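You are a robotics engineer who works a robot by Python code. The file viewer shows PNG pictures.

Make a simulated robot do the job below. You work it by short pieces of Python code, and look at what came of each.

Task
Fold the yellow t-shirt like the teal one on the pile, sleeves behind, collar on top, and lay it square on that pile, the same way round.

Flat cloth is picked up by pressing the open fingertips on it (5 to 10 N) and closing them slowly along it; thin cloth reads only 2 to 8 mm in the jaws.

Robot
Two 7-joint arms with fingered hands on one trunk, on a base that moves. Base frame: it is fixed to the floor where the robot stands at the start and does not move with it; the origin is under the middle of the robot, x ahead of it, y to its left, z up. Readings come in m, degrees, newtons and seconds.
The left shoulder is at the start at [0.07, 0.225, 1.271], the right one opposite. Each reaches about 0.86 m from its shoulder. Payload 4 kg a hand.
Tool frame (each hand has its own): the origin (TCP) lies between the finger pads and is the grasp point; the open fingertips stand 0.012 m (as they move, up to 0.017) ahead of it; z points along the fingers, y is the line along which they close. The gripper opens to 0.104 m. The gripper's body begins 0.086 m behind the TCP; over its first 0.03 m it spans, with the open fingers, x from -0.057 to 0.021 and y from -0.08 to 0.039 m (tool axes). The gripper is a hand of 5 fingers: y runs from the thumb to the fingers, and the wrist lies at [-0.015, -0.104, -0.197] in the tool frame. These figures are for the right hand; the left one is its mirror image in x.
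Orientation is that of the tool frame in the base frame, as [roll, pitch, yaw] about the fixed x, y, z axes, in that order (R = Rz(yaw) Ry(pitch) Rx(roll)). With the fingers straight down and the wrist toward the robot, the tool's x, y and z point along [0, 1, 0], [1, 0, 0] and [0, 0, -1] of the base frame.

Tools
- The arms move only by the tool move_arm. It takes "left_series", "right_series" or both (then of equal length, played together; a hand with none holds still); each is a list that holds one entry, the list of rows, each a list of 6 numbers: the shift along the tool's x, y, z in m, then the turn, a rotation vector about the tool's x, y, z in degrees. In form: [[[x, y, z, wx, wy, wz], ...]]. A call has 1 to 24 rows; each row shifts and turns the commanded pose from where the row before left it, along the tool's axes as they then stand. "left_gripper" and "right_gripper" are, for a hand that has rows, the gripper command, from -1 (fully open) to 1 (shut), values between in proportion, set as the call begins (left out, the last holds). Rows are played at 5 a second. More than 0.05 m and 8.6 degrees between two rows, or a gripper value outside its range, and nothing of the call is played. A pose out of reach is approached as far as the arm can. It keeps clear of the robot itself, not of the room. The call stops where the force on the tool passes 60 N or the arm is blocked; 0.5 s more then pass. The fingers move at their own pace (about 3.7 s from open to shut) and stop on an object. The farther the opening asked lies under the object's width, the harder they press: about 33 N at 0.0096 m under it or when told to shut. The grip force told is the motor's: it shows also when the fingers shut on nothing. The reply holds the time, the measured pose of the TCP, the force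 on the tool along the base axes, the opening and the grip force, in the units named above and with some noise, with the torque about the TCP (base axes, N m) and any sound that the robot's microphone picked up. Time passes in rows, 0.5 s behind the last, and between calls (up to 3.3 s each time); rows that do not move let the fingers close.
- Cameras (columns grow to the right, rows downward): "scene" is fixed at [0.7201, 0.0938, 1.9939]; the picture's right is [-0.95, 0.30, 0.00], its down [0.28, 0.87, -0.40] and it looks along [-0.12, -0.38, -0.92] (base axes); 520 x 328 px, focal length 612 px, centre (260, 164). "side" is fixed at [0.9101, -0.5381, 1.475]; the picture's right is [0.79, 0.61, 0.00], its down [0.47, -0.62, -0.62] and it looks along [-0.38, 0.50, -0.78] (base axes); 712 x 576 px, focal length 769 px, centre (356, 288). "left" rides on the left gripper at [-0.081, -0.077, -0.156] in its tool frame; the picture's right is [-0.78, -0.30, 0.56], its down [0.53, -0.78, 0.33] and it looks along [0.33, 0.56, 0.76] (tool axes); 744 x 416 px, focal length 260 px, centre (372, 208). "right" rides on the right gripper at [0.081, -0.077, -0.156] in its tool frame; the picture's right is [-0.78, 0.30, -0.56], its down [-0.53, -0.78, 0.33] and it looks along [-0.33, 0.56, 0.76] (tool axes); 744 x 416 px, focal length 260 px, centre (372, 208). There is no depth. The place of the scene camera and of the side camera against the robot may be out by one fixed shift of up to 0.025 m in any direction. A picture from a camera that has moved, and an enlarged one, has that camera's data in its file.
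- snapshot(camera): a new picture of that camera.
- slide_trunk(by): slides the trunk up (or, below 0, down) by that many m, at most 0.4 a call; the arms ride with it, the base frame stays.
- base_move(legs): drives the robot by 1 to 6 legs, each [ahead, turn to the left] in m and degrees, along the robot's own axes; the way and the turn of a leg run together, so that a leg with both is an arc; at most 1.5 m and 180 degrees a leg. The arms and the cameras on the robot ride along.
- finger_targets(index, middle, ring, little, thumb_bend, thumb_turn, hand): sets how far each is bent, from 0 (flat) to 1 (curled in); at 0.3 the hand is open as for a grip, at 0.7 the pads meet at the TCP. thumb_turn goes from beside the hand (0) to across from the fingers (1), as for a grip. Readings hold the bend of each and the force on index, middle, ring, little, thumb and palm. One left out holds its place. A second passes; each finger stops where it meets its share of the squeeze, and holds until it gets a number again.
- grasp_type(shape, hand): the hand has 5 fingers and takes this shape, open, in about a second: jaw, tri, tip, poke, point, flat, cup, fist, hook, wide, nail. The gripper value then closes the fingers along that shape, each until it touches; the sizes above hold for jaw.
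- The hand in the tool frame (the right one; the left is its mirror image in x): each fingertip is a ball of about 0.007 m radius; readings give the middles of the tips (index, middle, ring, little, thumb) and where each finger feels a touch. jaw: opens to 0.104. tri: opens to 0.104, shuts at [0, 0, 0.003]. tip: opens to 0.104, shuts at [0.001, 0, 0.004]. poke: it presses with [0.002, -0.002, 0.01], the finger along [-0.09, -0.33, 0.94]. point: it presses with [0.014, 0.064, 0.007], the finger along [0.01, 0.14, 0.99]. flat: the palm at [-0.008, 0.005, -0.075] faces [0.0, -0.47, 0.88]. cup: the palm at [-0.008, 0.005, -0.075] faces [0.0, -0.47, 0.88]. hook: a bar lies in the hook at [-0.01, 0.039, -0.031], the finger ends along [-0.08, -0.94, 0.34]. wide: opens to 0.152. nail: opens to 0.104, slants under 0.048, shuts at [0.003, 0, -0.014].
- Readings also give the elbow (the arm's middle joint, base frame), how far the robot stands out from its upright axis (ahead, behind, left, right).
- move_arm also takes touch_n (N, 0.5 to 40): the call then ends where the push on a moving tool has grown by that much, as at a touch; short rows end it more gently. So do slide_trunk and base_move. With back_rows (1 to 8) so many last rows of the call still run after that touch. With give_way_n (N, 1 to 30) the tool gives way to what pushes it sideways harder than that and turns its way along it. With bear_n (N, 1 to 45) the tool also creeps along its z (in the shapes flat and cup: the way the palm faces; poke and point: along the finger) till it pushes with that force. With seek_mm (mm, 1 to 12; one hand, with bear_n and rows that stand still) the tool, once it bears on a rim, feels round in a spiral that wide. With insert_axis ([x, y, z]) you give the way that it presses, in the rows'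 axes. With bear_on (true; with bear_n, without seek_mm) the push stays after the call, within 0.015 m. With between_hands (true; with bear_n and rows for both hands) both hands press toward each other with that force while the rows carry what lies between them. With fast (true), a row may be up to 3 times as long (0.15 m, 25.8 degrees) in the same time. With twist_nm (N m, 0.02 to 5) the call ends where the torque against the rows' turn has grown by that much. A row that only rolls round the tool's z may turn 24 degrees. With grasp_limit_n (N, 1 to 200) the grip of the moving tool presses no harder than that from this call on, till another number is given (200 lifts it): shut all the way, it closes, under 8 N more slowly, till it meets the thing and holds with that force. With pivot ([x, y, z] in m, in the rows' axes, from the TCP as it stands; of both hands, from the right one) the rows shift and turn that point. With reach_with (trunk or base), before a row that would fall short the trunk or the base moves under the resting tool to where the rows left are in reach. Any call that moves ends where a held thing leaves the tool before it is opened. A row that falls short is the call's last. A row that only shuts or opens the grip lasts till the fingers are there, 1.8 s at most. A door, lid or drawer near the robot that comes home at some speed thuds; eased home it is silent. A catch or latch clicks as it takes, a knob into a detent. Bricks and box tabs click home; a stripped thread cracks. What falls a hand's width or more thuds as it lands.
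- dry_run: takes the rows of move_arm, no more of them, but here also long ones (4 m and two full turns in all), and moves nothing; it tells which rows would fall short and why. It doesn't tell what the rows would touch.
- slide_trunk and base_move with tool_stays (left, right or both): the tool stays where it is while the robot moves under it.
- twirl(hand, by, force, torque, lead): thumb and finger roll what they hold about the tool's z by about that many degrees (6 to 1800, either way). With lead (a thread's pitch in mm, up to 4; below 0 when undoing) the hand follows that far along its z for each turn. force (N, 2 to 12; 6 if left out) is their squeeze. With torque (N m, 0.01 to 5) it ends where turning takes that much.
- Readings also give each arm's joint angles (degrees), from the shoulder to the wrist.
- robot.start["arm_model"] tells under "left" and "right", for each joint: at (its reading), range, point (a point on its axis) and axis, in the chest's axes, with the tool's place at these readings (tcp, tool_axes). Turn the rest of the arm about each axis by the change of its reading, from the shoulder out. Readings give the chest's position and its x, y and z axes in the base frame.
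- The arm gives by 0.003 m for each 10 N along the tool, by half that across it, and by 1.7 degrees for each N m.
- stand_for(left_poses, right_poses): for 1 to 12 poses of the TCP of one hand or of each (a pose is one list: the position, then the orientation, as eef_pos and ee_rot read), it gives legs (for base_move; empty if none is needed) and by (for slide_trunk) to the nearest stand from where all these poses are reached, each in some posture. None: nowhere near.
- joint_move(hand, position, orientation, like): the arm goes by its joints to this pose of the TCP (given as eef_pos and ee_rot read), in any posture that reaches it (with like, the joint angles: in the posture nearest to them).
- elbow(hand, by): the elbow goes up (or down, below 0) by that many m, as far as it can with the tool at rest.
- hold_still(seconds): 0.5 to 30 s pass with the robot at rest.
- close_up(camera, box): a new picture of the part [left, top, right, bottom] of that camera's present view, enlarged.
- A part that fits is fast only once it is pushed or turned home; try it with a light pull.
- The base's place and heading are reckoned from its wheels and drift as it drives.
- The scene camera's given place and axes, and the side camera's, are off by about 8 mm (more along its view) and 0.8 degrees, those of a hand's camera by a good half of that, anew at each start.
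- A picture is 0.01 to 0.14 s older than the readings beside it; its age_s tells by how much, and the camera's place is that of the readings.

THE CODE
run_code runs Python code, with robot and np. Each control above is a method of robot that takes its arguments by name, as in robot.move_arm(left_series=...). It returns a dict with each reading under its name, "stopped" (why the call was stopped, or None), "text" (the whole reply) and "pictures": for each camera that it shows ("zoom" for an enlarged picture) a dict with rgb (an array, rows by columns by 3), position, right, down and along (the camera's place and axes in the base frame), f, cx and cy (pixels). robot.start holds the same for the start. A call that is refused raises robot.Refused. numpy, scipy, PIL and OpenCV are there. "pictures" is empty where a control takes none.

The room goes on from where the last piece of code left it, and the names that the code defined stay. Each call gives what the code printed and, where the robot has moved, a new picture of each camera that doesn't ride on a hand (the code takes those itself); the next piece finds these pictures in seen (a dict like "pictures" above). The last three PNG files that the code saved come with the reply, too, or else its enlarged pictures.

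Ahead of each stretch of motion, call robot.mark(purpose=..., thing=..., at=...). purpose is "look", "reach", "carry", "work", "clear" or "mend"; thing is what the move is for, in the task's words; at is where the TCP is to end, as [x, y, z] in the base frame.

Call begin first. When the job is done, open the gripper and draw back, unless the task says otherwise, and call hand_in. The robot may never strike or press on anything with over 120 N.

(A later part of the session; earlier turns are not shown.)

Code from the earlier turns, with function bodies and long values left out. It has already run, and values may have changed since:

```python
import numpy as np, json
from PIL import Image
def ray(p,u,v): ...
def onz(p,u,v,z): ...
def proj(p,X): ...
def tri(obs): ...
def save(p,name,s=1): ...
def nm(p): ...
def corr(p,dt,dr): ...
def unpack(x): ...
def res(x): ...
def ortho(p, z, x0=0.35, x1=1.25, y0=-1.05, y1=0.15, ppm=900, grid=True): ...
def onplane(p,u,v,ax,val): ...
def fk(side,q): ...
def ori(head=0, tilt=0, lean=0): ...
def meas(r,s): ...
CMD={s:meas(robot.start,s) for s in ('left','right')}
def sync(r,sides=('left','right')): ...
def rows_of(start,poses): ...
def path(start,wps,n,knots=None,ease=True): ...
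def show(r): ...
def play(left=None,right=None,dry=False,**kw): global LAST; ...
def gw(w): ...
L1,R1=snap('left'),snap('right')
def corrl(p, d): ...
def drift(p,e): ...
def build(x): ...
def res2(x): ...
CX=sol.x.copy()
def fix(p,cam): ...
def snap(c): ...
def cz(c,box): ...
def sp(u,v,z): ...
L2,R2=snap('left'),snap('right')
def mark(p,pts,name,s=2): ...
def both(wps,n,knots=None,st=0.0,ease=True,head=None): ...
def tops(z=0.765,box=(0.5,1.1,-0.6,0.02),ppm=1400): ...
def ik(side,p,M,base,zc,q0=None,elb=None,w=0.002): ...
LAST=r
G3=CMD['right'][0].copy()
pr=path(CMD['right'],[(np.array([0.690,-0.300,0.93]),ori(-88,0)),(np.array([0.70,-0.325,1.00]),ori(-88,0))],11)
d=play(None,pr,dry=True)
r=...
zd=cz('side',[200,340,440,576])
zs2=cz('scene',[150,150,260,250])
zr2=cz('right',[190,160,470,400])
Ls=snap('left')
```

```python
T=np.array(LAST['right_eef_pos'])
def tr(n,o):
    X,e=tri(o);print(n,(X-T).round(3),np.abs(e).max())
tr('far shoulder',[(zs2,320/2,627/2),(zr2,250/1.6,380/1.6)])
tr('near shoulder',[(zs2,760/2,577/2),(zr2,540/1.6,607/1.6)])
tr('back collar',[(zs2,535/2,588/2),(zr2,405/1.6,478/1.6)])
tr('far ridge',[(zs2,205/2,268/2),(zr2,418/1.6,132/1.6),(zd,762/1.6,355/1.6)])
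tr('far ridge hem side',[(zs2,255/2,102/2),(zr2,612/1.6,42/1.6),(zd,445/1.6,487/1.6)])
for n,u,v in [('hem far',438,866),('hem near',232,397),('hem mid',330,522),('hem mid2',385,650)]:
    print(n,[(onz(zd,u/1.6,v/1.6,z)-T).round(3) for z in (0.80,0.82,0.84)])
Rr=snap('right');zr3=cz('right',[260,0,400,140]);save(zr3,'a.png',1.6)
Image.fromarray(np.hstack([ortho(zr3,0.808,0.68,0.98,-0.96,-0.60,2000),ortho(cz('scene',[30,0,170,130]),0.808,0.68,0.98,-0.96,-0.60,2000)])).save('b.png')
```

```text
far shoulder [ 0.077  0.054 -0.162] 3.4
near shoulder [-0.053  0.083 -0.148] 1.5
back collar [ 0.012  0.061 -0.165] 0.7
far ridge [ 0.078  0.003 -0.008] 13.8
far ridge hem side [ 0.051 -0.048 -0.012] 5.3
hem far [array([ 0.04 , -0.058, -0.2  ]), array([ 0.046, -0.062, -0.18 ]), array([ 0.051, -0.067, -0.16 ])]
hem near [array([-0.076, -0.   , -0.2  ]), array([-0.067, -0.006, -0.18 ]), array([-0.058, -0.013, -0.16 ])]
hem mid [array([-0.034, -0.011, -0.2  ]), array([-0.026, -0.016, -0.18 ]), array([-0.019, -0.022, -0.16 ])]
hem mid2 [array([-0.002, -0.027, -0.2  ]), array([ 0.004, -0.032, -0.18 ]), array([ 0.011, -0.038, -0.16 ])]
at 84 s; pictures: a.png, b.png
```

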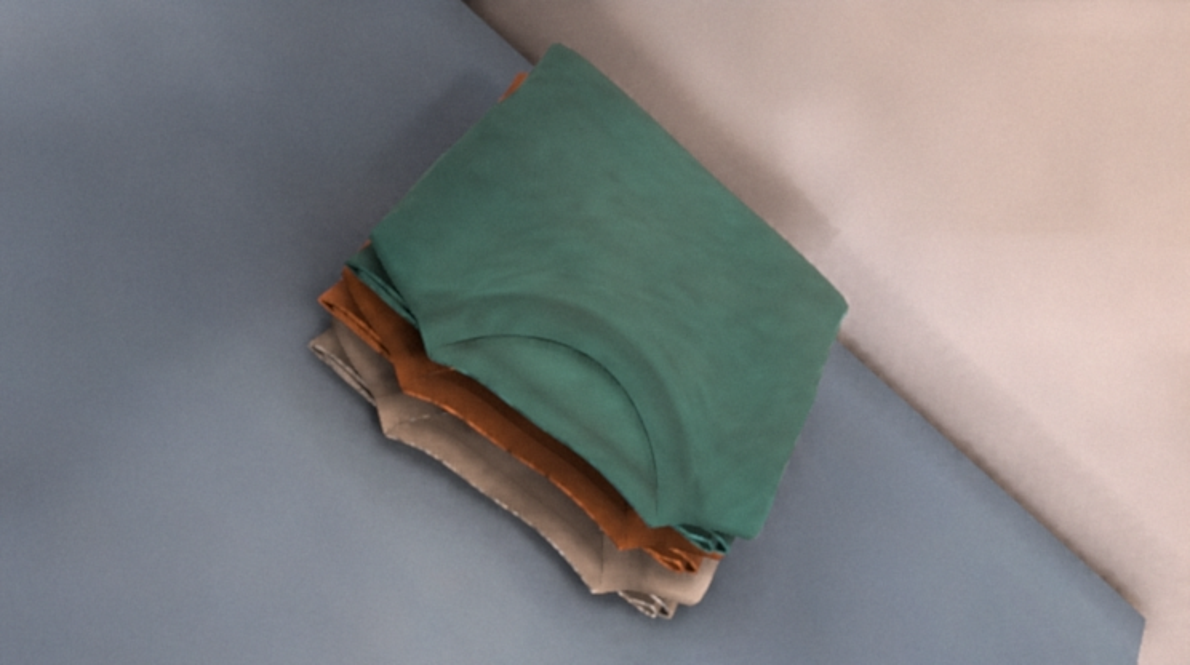

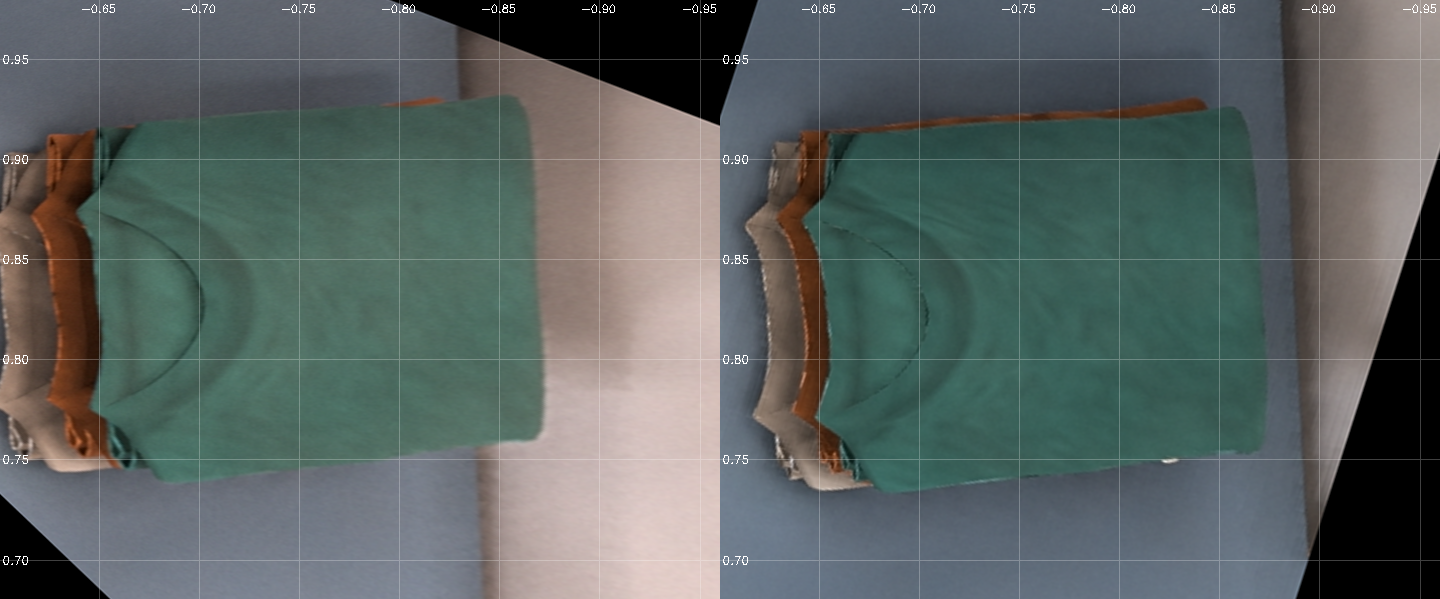

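```python
W=[((0.70,-0.325,0.952),-78,0),((0.705,-0.39,0.892),-78,-8),((0.71,-0.46,0.835),-80,-20),((0.713,-0.51,0.803),-82,-28),((0.715,-0.542,0.794),-82,-30)]
pr=path(CMD['right'],[(np.array(p),ori(h,t)) for p,h,t in W],24)
d=play(None,pr,dry=True)
if 'every row is in reach' in d['text']:
    robot.mark(purpose='work',thing='yellow t-shirt, fold the hem half behind',at=list(pr[-1][0]))
    r=play(None,pr);show(r)
    save(snap('right'),'b.png',1.6);save(cz('scene',[120,90,290,260]),'c.png',2.2)
```

```text
right_series max step 0.02 2.4
every row is in reach
right 
t 89.5 stopped None [0.1945, -0.1925, -3.8] chest [0.1953, -0.1899, 1.2118]
left [0.6691, 0.0494, 0.9709] [159.9, -0.2, 90.3] F [1.1, 0.3, 0.4] w 0.0402 g 0.1 ff [0.1, 0.0, 0.0, 0.1, 0.0, 0.0] 
   q [25.6, 74.6, -45.0, 142.9, 12.3, -70.5, 76.2] elb [0.36, 0.339, 1.127]
right [0.7156, -0.5423, 0.7937] [-150.0, 0.0, 8.2] F [-0.8, 1.4, 1.8] w 0.0052 g 33.0 ff [0.0, 0.1, 0.1, 0.1, 0.1, 0.1] 
   q [85.0, 47.6, -118.4, 81.6, 83.9, -60.6, 115.9] elb [0.465, -0.667, 1.182]
at 90 s; pictures: scene, side, b.png, c.png
```

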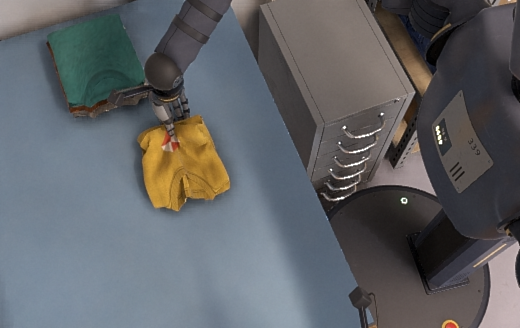

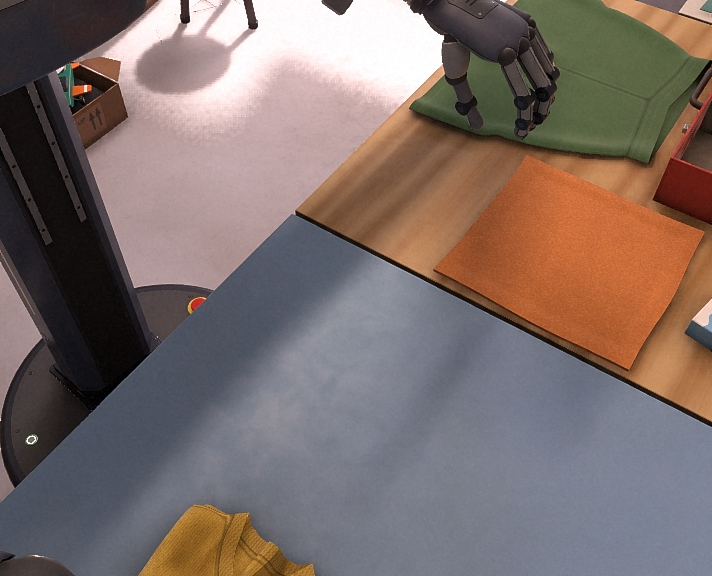

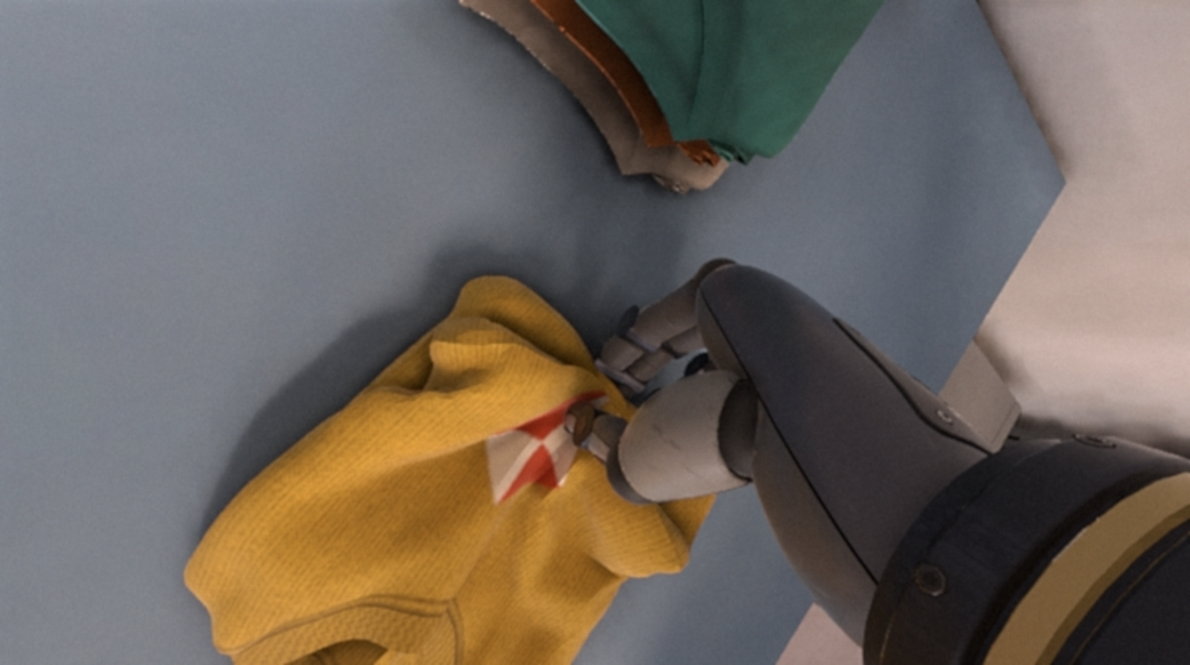

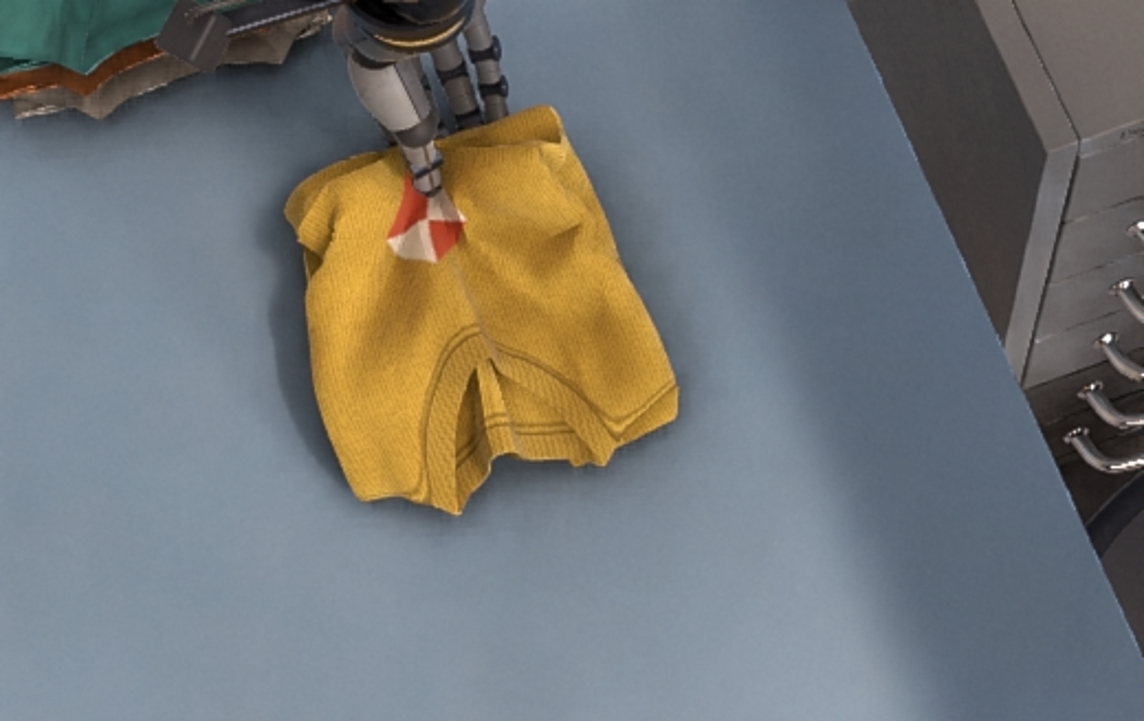

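```python
W=[((0.715,-0.550,0.803),-82,-26),((0.715,-0.566,0.808),-82,-20),((0.715,-0.596,0.820),-82,-12),((0.712,-0.590,0.885),-82,-3)]
pr=path(CMD['right'],[(np.array(p),ori(h,t)) for p,h,t in W],15,knots=[0,2,6,10,15],ease=False)
d=play(None,pr,dry=True)
if 'every row is in reach' in d['text']:
    robot.mark(purpose='clear',thing='yellow t-shirt',at=list(pr[-1][0]))
    r=play(None,pr,right_gripper=gw(0.045));show(r)
    save(snap('right'),'b.png',1.6);zc=cz('scene',[120,80,290,250]);save(zc,'c.png',2.2)
    Image.fromarray(ortho(zc,0.78,0.58,0.88,-0.64,-0.30,2600)).save('a.png')
```

```text
right_series max step 0.018 2.0
every row is in reach
right 
t 93.0 stopped None [0.1945, -0.1925, -3.8] chest [0.195, -0.1898, 1.2116]
left [0.6689, 0.0495, 0.971] [159.9, -0.2, 90.3] F [1.5, 0.1, 0.7] w 0.0402 g 0.0 ff [0.0, 0.0, 0.0, 0.0, 0.0, 0.0] 
   q [25.6, 74.6, -45.0, 142.9, 12.3, -70.5, 76.2] elb [0.36, 0.339, 1.127]
right [0.7118, -0.5901, 0.8852] [-177.0, -0.1, 8.0] F [-0.8, 0.5, 1.8] w 0.0452 g 0.1 ff [0.0, 0.0, 0.0, 0.0, 0.0, 0.1] 
   q [96.1, 48.1, -121.0, 95.8, 63.8, -84.6, 132.0] elb [0.464, -0.67, 1.226]
at 93 s; pictures: scene, side, b.png, c.png, a.png
```

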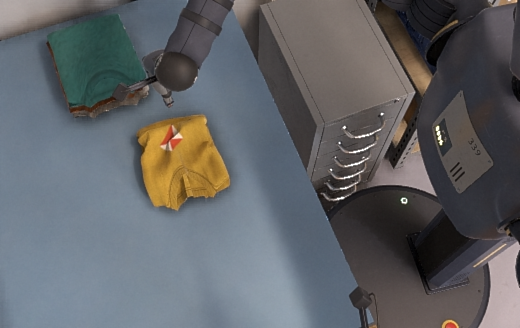

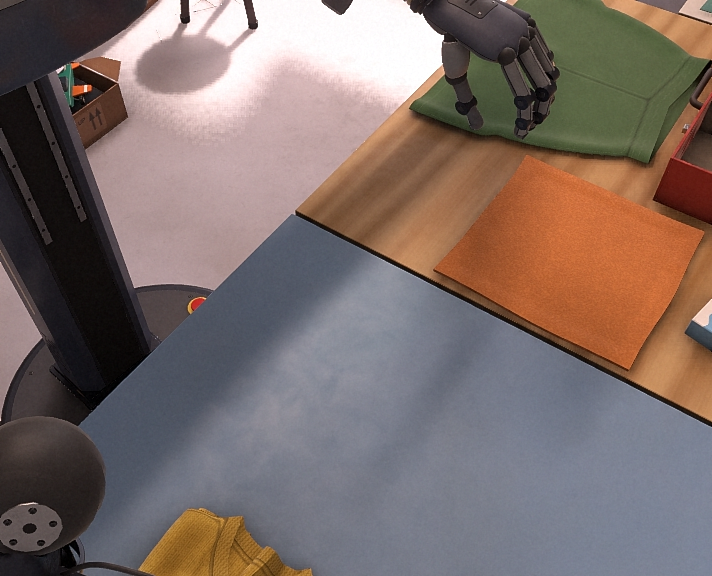

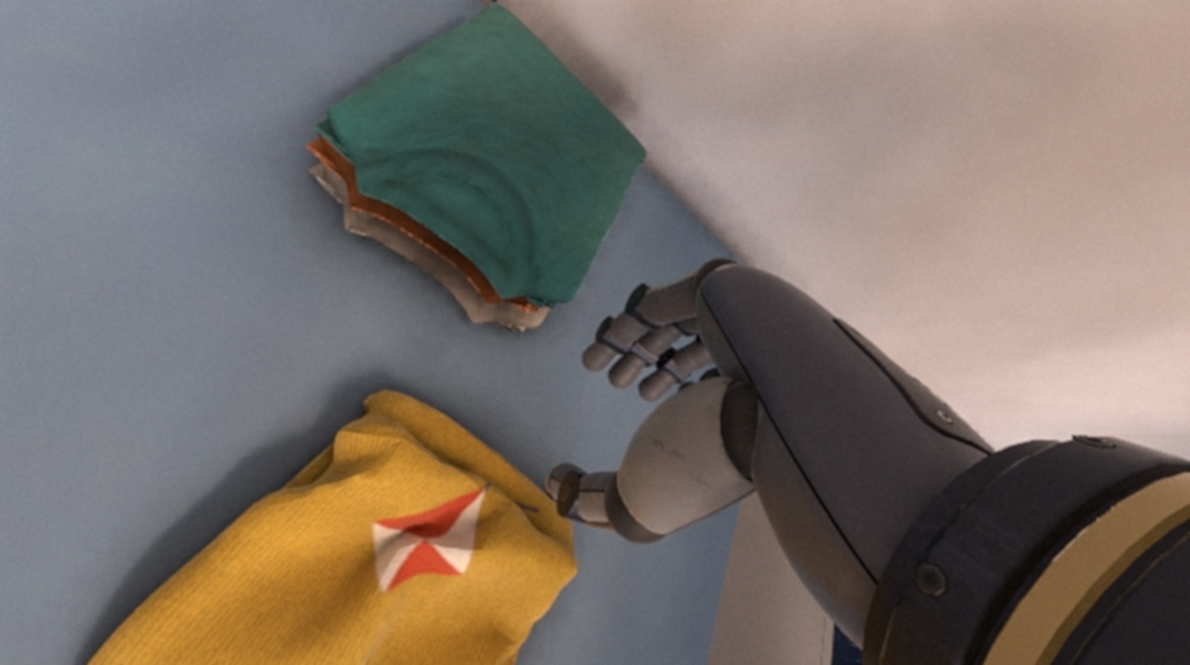

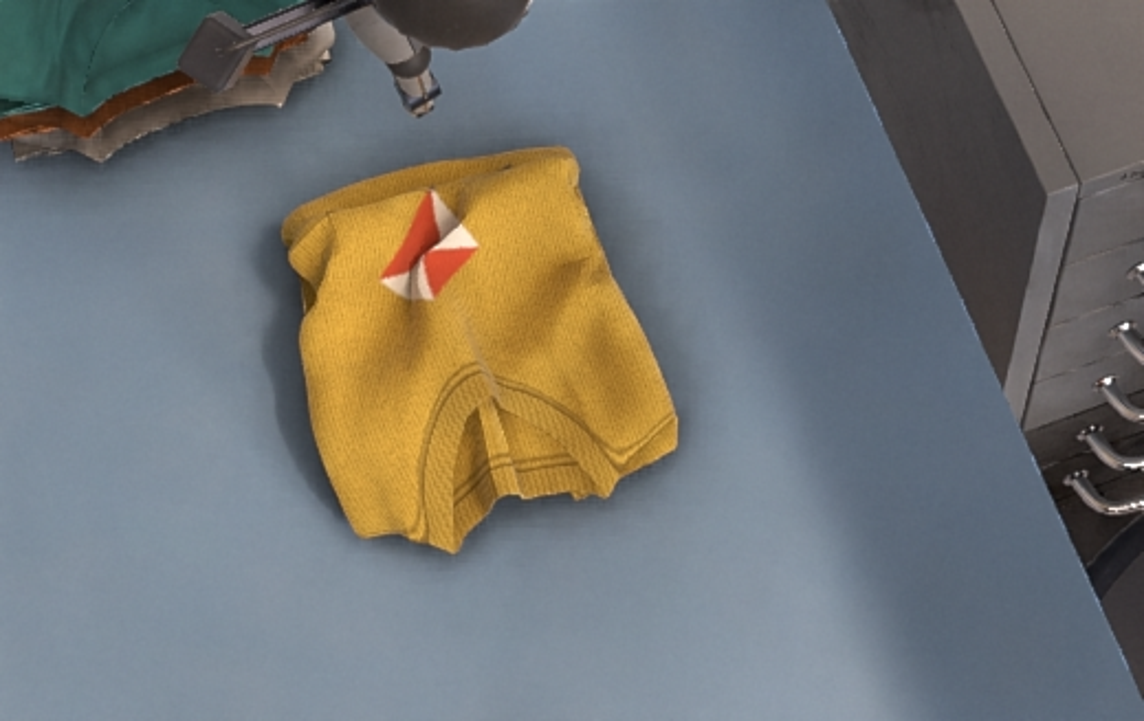

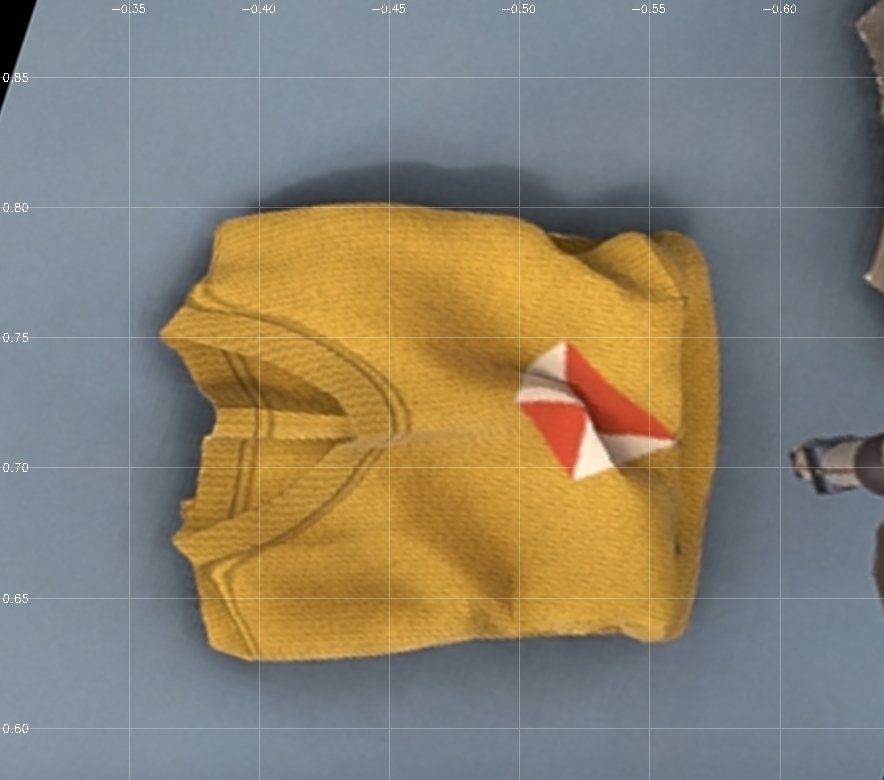

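```python
Rr=snap('right')
for n,a,b in [('kite tip',(432,188),(484,489)),('kite c',(427,253),(424,540)),('kite far',(381,279),(373,524)),('kite near',(478,245),(466,573)),('kite top',(433,299),(385,591)),('tail',(510,168),(536,510)),('far corner up',(329,212),(405,436)),('far corner low',(283,225),(364,402))]:
    X,e=tri([(zc,a[0]/2.2,a[1]/2.2),(Rr,b[0]/1.6,b[1]/1.6)]);print(n,X.round(3),np.abs(e).max())
save(cz('right',[130,220,380,416]),'a.png',1.6)
save(cz('side',[120,480,340,576]),'b.png',1.5)
```

```text
kite tip [ 0.711 -0.554  0.792] 1.5
kite c [ 0.724 -0.517  0.794] 2.3
kite far [ 0.75  -0.511  0.792] 2.1
kite near [ 0.696 -0.514  0.795] 0.4
kite top [ 0.727 -0.491  0.795] 1.4
tail [ 0.668 -0.564  0.77 ] 0.7
far corner up [ 0.765 -0.551  0.803] 1.9
far corner low [ 0.791 -0.554  0.799] 3.0
at 93 s; pictures: a.png, b.png
```

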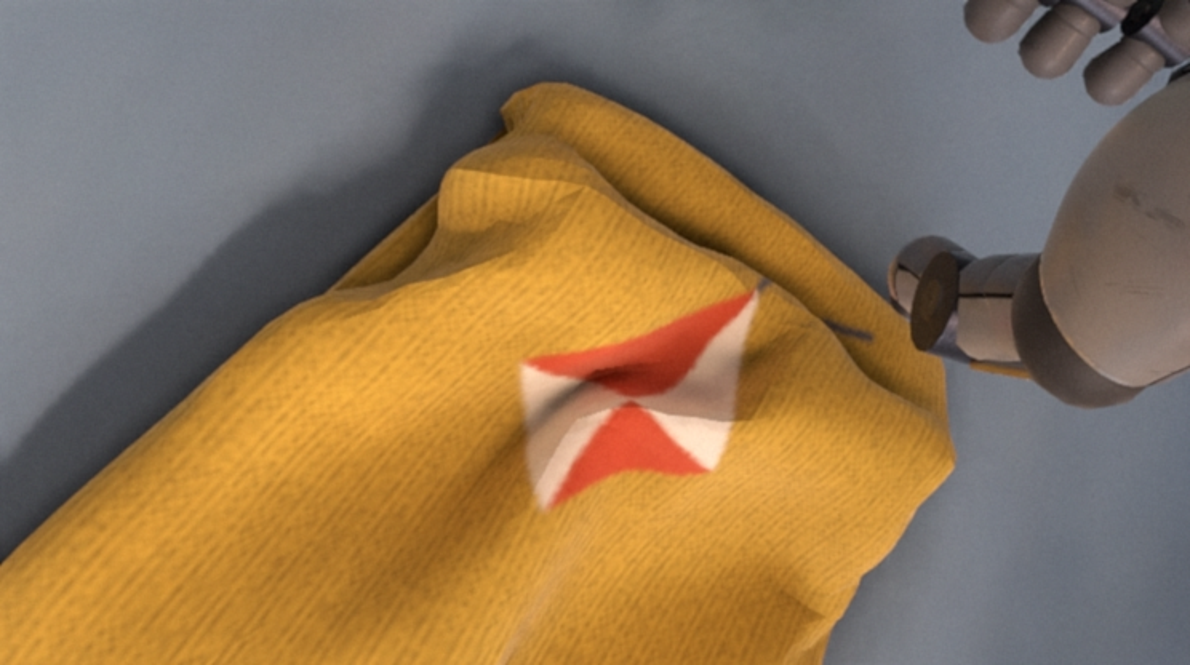

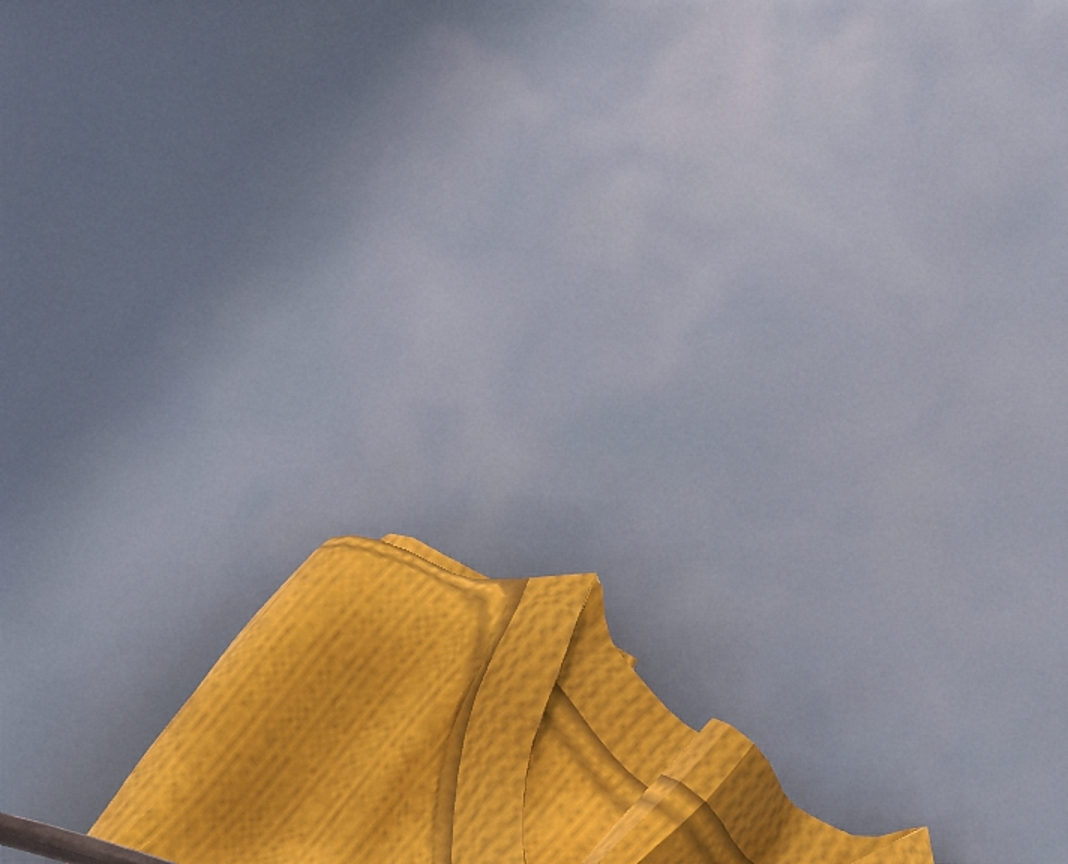

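```python
zr4=cz('right',[130,220,380,416])
for z in (0.775,0.79):
    pass
Image.fromarray(np.vstack([np.hstack([ortho(p,z,0.61,0.82,-0.62,-0.47,2600) for p in (zr4,zc)]) for z in (0.775,0.79)])).save('a.png')
print(zr4['position'],zc['position'])
# wall corner from two earlier right-hand views
def vplane(p,a,b):
    o,d1=ray(p,*a);_,d2=ray(p,*b);n=np.cross(d1,d2);n/=np.linalg.norm(n);return n,n@o
cR0=build(CX)['R'];cR1=fix(R1,'right')
pls=[vplane(cR0,(1010/2,285/2),(1480/2,25/2)),vplane(cR1,(1060/2,382/2),(1480/2,138/2)),vplane(R2,(1160/2,351/2),(1480/2,208/2))]
print([p[0].round(3) for p in pls])
A=np.array([p[0][:2] for p in pls]);b=np.array([p[1]-p[0][2]*0.9 for p in pls]);print(np.linalg.lstsq(A,b,rcond=None)[0])
print('table corner',onz(R2,1140/2,355/2,0.757),onz(cR0,997/2,290/2,0.757))
print('edge',[onz(Rr,u/1.6,v/1.6,0.757).round(3) for u,v in [(650,170),(730,255),(502,3)]])
```

```text
[ 0.78380422 -0.51038819  1.04404278] [0.73435061 0.0947518  1.9916187 ]
[array([-0.553, -0.833, -0.006]), array([-0.651, -0.759, -0.001]), array([-0.658, -0.749,  0.08 ])]
[ 1.2307947  -0.94297802]
table corner [ 1.18880041 -0.91154636  0.757     ] [ 1.18221248 -0.90490479  0.757     ]
edge [array([ 0.737, -0.934,  0.757]), array([ 0.596, -0.934,  0.757]), array([ 0.961, -0.945,  0.757])]
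at 93 s; pictures: a.png
```

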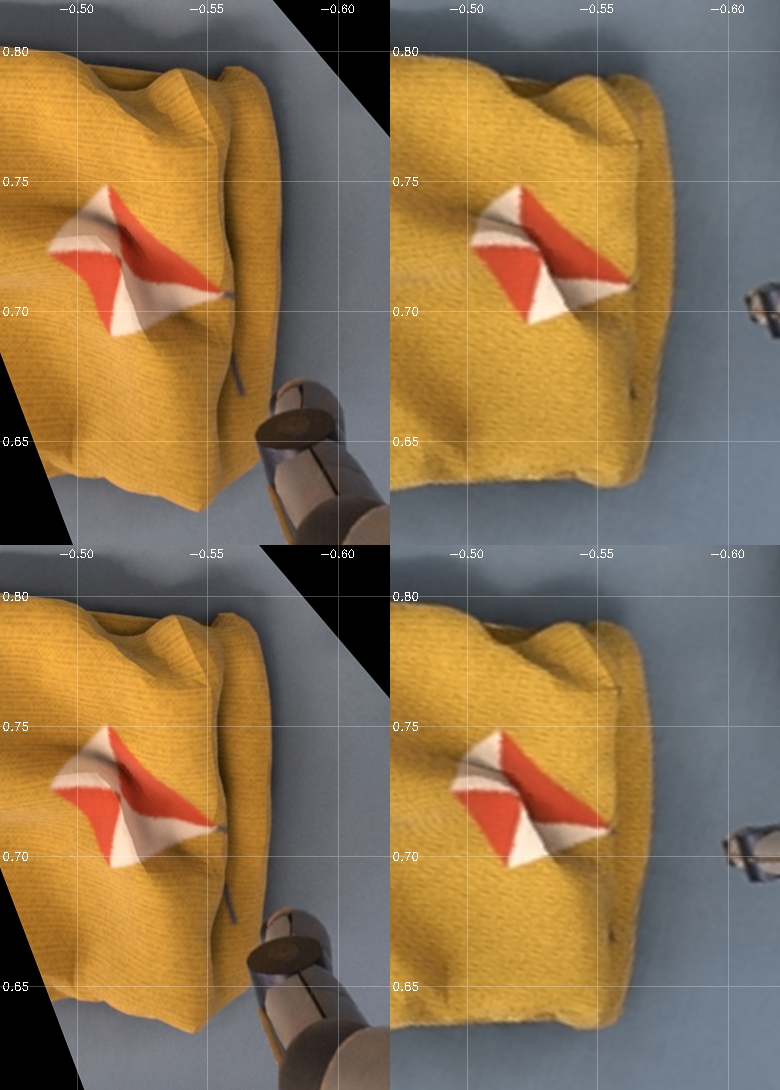

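```python
sync(LAST,['right'])
Mg=ori(-90,-18)
def tcp_for_thumb(X,M,th=(0,-0.022,0.003)): return np.array(X)-M@np.array(th)
p1=tcp_for_thumb([0.713,-0.572,0.800],Mg)
pr=path(CMD['right'],[(p1,Mg)],8)
d=play(None,pr,dry=True)
robot.mark(purpose='reach',thing='yellow t-shirt, folded edge',at=list(p1))
r=play(None,pr,right_gripper=gw(0.032));show(r)
p,M=meas(r,'right');print(r['right_fingertips']);print((p+np.array(r['right_fingertips'])@M.T).round(4))
save(cz('right',[230,130,480,380]),'b.png',1.6);save(cz('scene',[130,90,230,170]),'a.png',2)
```

```text
right_series max step 0.014 2.6
every row is in reach
right 
t 95.0 stopped None [0.1945, -0.1925, -3.8] chest [0.1952, -0.1899, 1.2142]
left [0.669, 0.0494, 0.9708] [159.9, -0.2, 90.3] F [0.8, 0.6, 0.2] w 0.0402 g 0.0 ff [0.0, 0.1, 0.0, 0.0, 0.0, 0.0] 
   q [25.3, 74.5, -45.2, 142.7, 11.8, -70.3, 76.4] elb [0.36, 0.339, 1.128]
right [0.7137, -0.594, 0.7948] [-161.8, 0.2, 0.0] F [-0.8, 0.5, 3.1] w 0.0328 g 0.0 ff [0.0, 0.0, 0.0, 0.0, 0.0, 0.0] 
   q [83.7, 48.3, -117.2, 81.4, 73.1, -68.6, 127.8] elb [0.462, -0.67, 1.18]
[[0.0052, 0.0226, 0.0036], [-0.0109, 0.0234, 0.0039], [-0.0284, 0.0236, 0.0012], [-0.0428, 0.025, -0.0121], [-0.0005, -0.0242, 0.0031]]
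[[ 0.7189 -0.6143  0.7843]
 [ 0.7028 -0.615   0.7838]
 [ 0.6853 -0.616   0.7864]
 [ 0.6709 -0.6215  0.7986]
 [ 0.7132 -0.57    0.7994]]
at 95 s; pictures: scene, side, b.png, a.png
```

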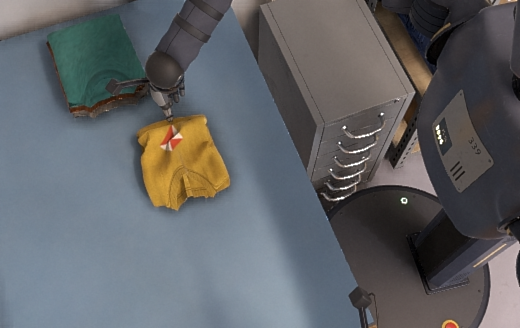

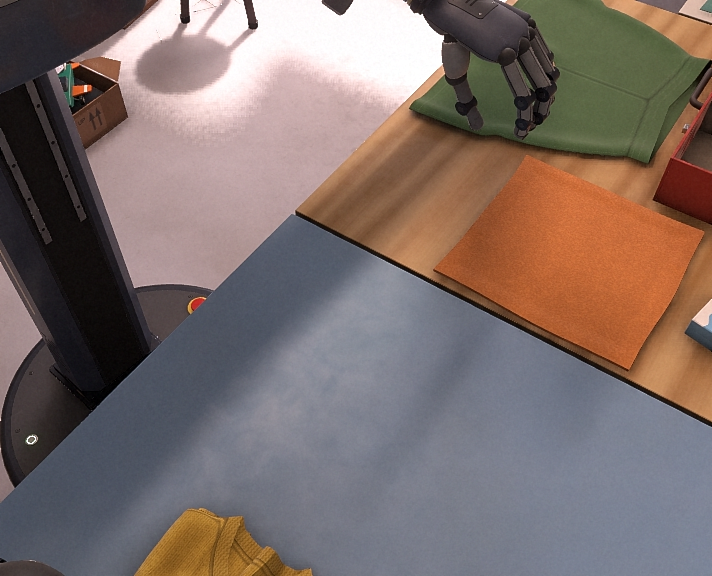

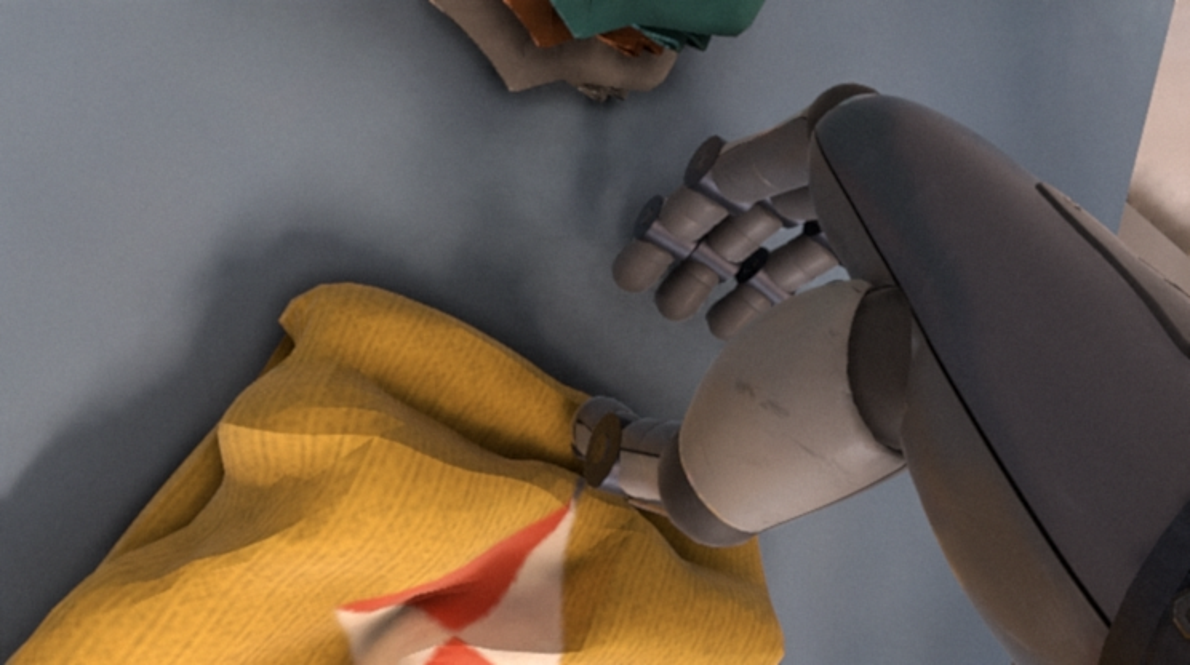

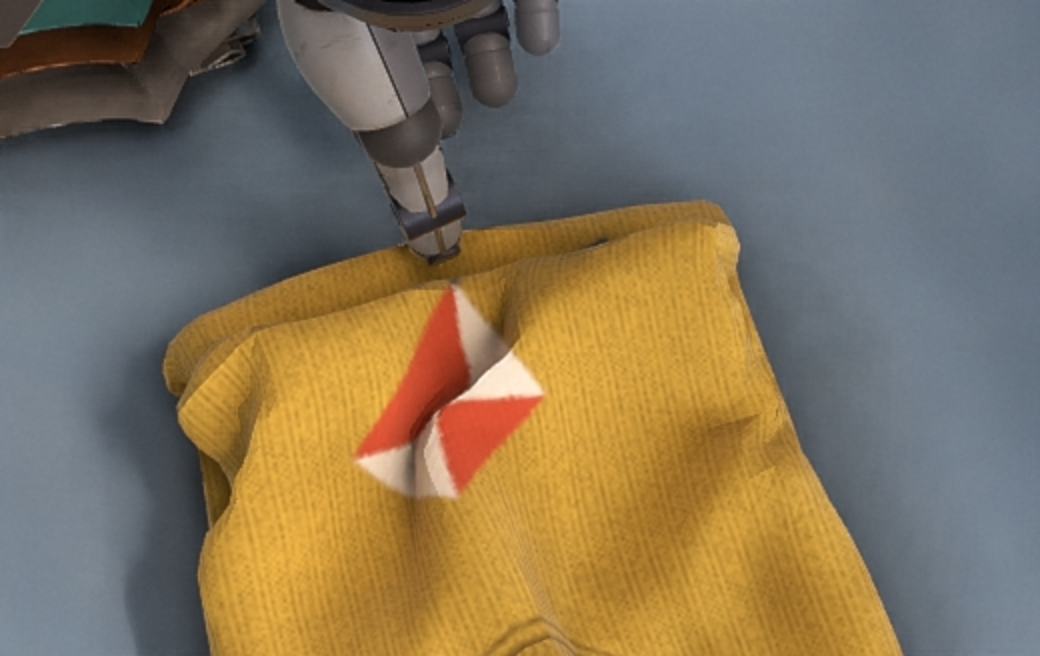

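```python
Mg=ori(-90,-15)
p2=tcp_for_thumb([0.7135,-0.559,0.777],Mg,(0,-0.0242,0.003))
pr=path(CMD['right'],[(p2,Mg)],5)
robot.mark(purpose='reach',thing='yellow t-shirt, folded edge',at=list(p2))
r=play(None,pr+[pr[-1]]*3,bear_n=8);show(r)
p,M=meas(r,'right');print((p+np.array(r['right_fingertips'])@M.T).round(4))
save(cz('right',[230,130,480,380]),'b.png',1.6);save(cz('scene',[130,90,230,170]),'a.png',2)
```

```text
t 96.8 stopped None [0.1945, -0.1925, -3.8] chest [0.1945, -0.1895, 1.2143]
left [0.6685, 0.0497, 0.9711] [159.8, -0.2, 90.3] F [0.9, 0.6, 0.2] w 0.0402 g 0.1 ff [0.1, 0.1, 0.1, 0.1, 0.1, 0.1] 
   q [25.3, 74.5, -45.2, 142.7, 11.7, -70.3, 76.4] elb [0.36, 0.339, 1.128]
right [0.7145, -0.5846, 0.7768] [-164.9, -0.1, 0.0] F [-0.9, -2.8, 7.9] w 0.0322 g 0.0 ff [7.1, 0.3, 0.0, 0.0, 0.1, 0.0] 
   q [81.6, 45.0, -117.9, 80.3, 69.7, -69.1, 132.1] elb [0.474, -0.657, 1.169]
[[ 0.7205 -0.6052  0.7671]
 [ 0.7036 -0.6062  0.7669]
 [ 0.6861 -0.6071  0.7694]
 [ 0.6717 -0.6119  0.7819]
 [ 0.714  -0.5604  0.7801]]
at 97 s; pictures: scene, side, b.png, a.png
```

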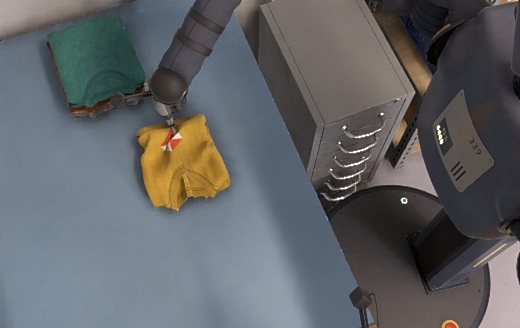

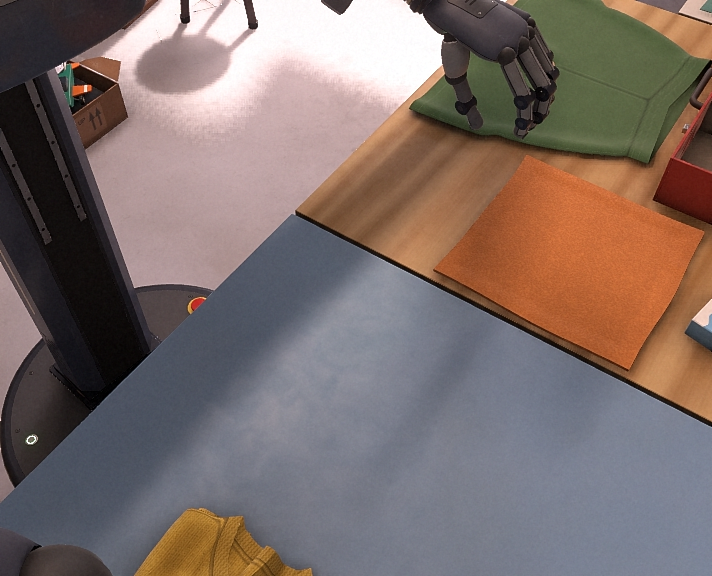

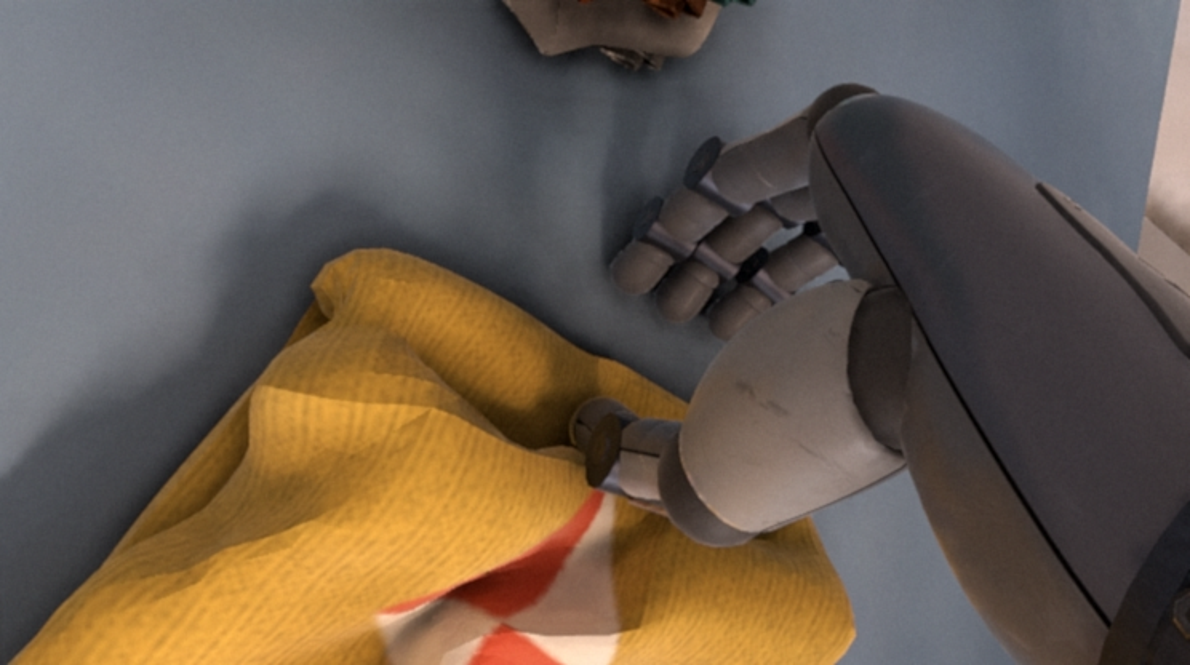

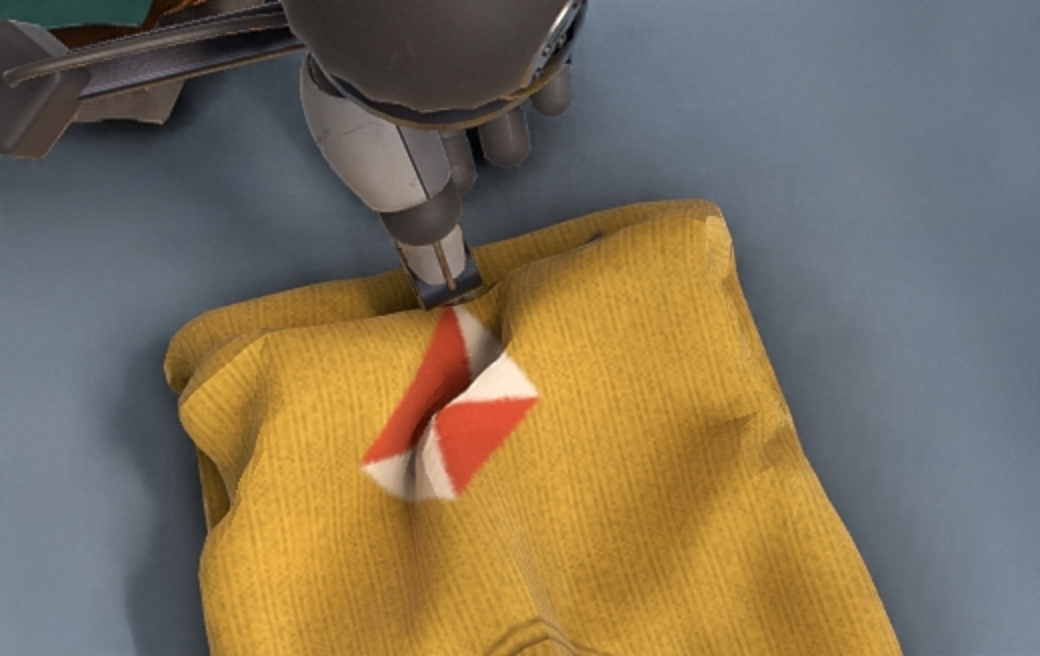

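```python
robot.mark(purpose='work',thing='yellow t-shirt, pinch the folded edge',at=list(CMD['right'][0]))
r=play(None,[CMD['right']]*8,bear_n=7,right_gripper=1);show(r)
p,M=meas(r,'right');print(r['right_fingertips']);print((p+np.array(r['right_fingertips'])@M.T).round(4))
save(cz('right',[230,130,480,380]),'b.png',1.6);save(cz('scene',[130,90,230,170]),'a.png',2)
```

```text
t 100.6 stopped None [0.1945, -0.1925, -3.8] chest [0.1945, -0.1893, 1.2142]
left [0.6685, 0.0498, 0.9711] [159.9, -0.2, 90.3] F [0.7, 0.7, 0.5] w 0.0402 g 0.2 ff [0.0, 0.0, 0.1, 0.0, 0.1, 0.1] 
   q [25.3, 74.5, -45.2, 142.7, 11.8, -70.3, 76.4] elb [0.36, 0.339, 1.128]
right [0.7143, -0.5822, 0.7713] [-164.8, -0.1, 0.1] F [0.0, -1.9, 6.9] w 0.0 g 32.6 ff [0.0, 0.0, 0.0, 0.1, 0.0, 0.0] 
   q [80.8, 44.6, -117.7, 79.8, 69.6, -68.6, 132.2] elb [0.475, -0.655, 1.165]
[[0.0068, -0.0015, 0.0037], [-0.0117, -0.0009, 0.0021], [-0.0273, -0.0004, -0.0003], [-0.0434, 0.0015, -0.013], [-0.0012, 0.002, 0.0002]]
[[ 0.7211 -0.5798  0.7681]
 [ 0.7026 -0.5808  0.7695]
 [ 0.687  -0.5819  0.7716]
 [ 0.6709 -0.5871  0.7834]
 [ 0.7131 -0.5841  0.7706]]
at 101 s; pictures: scene, side, b.png, a.png
```

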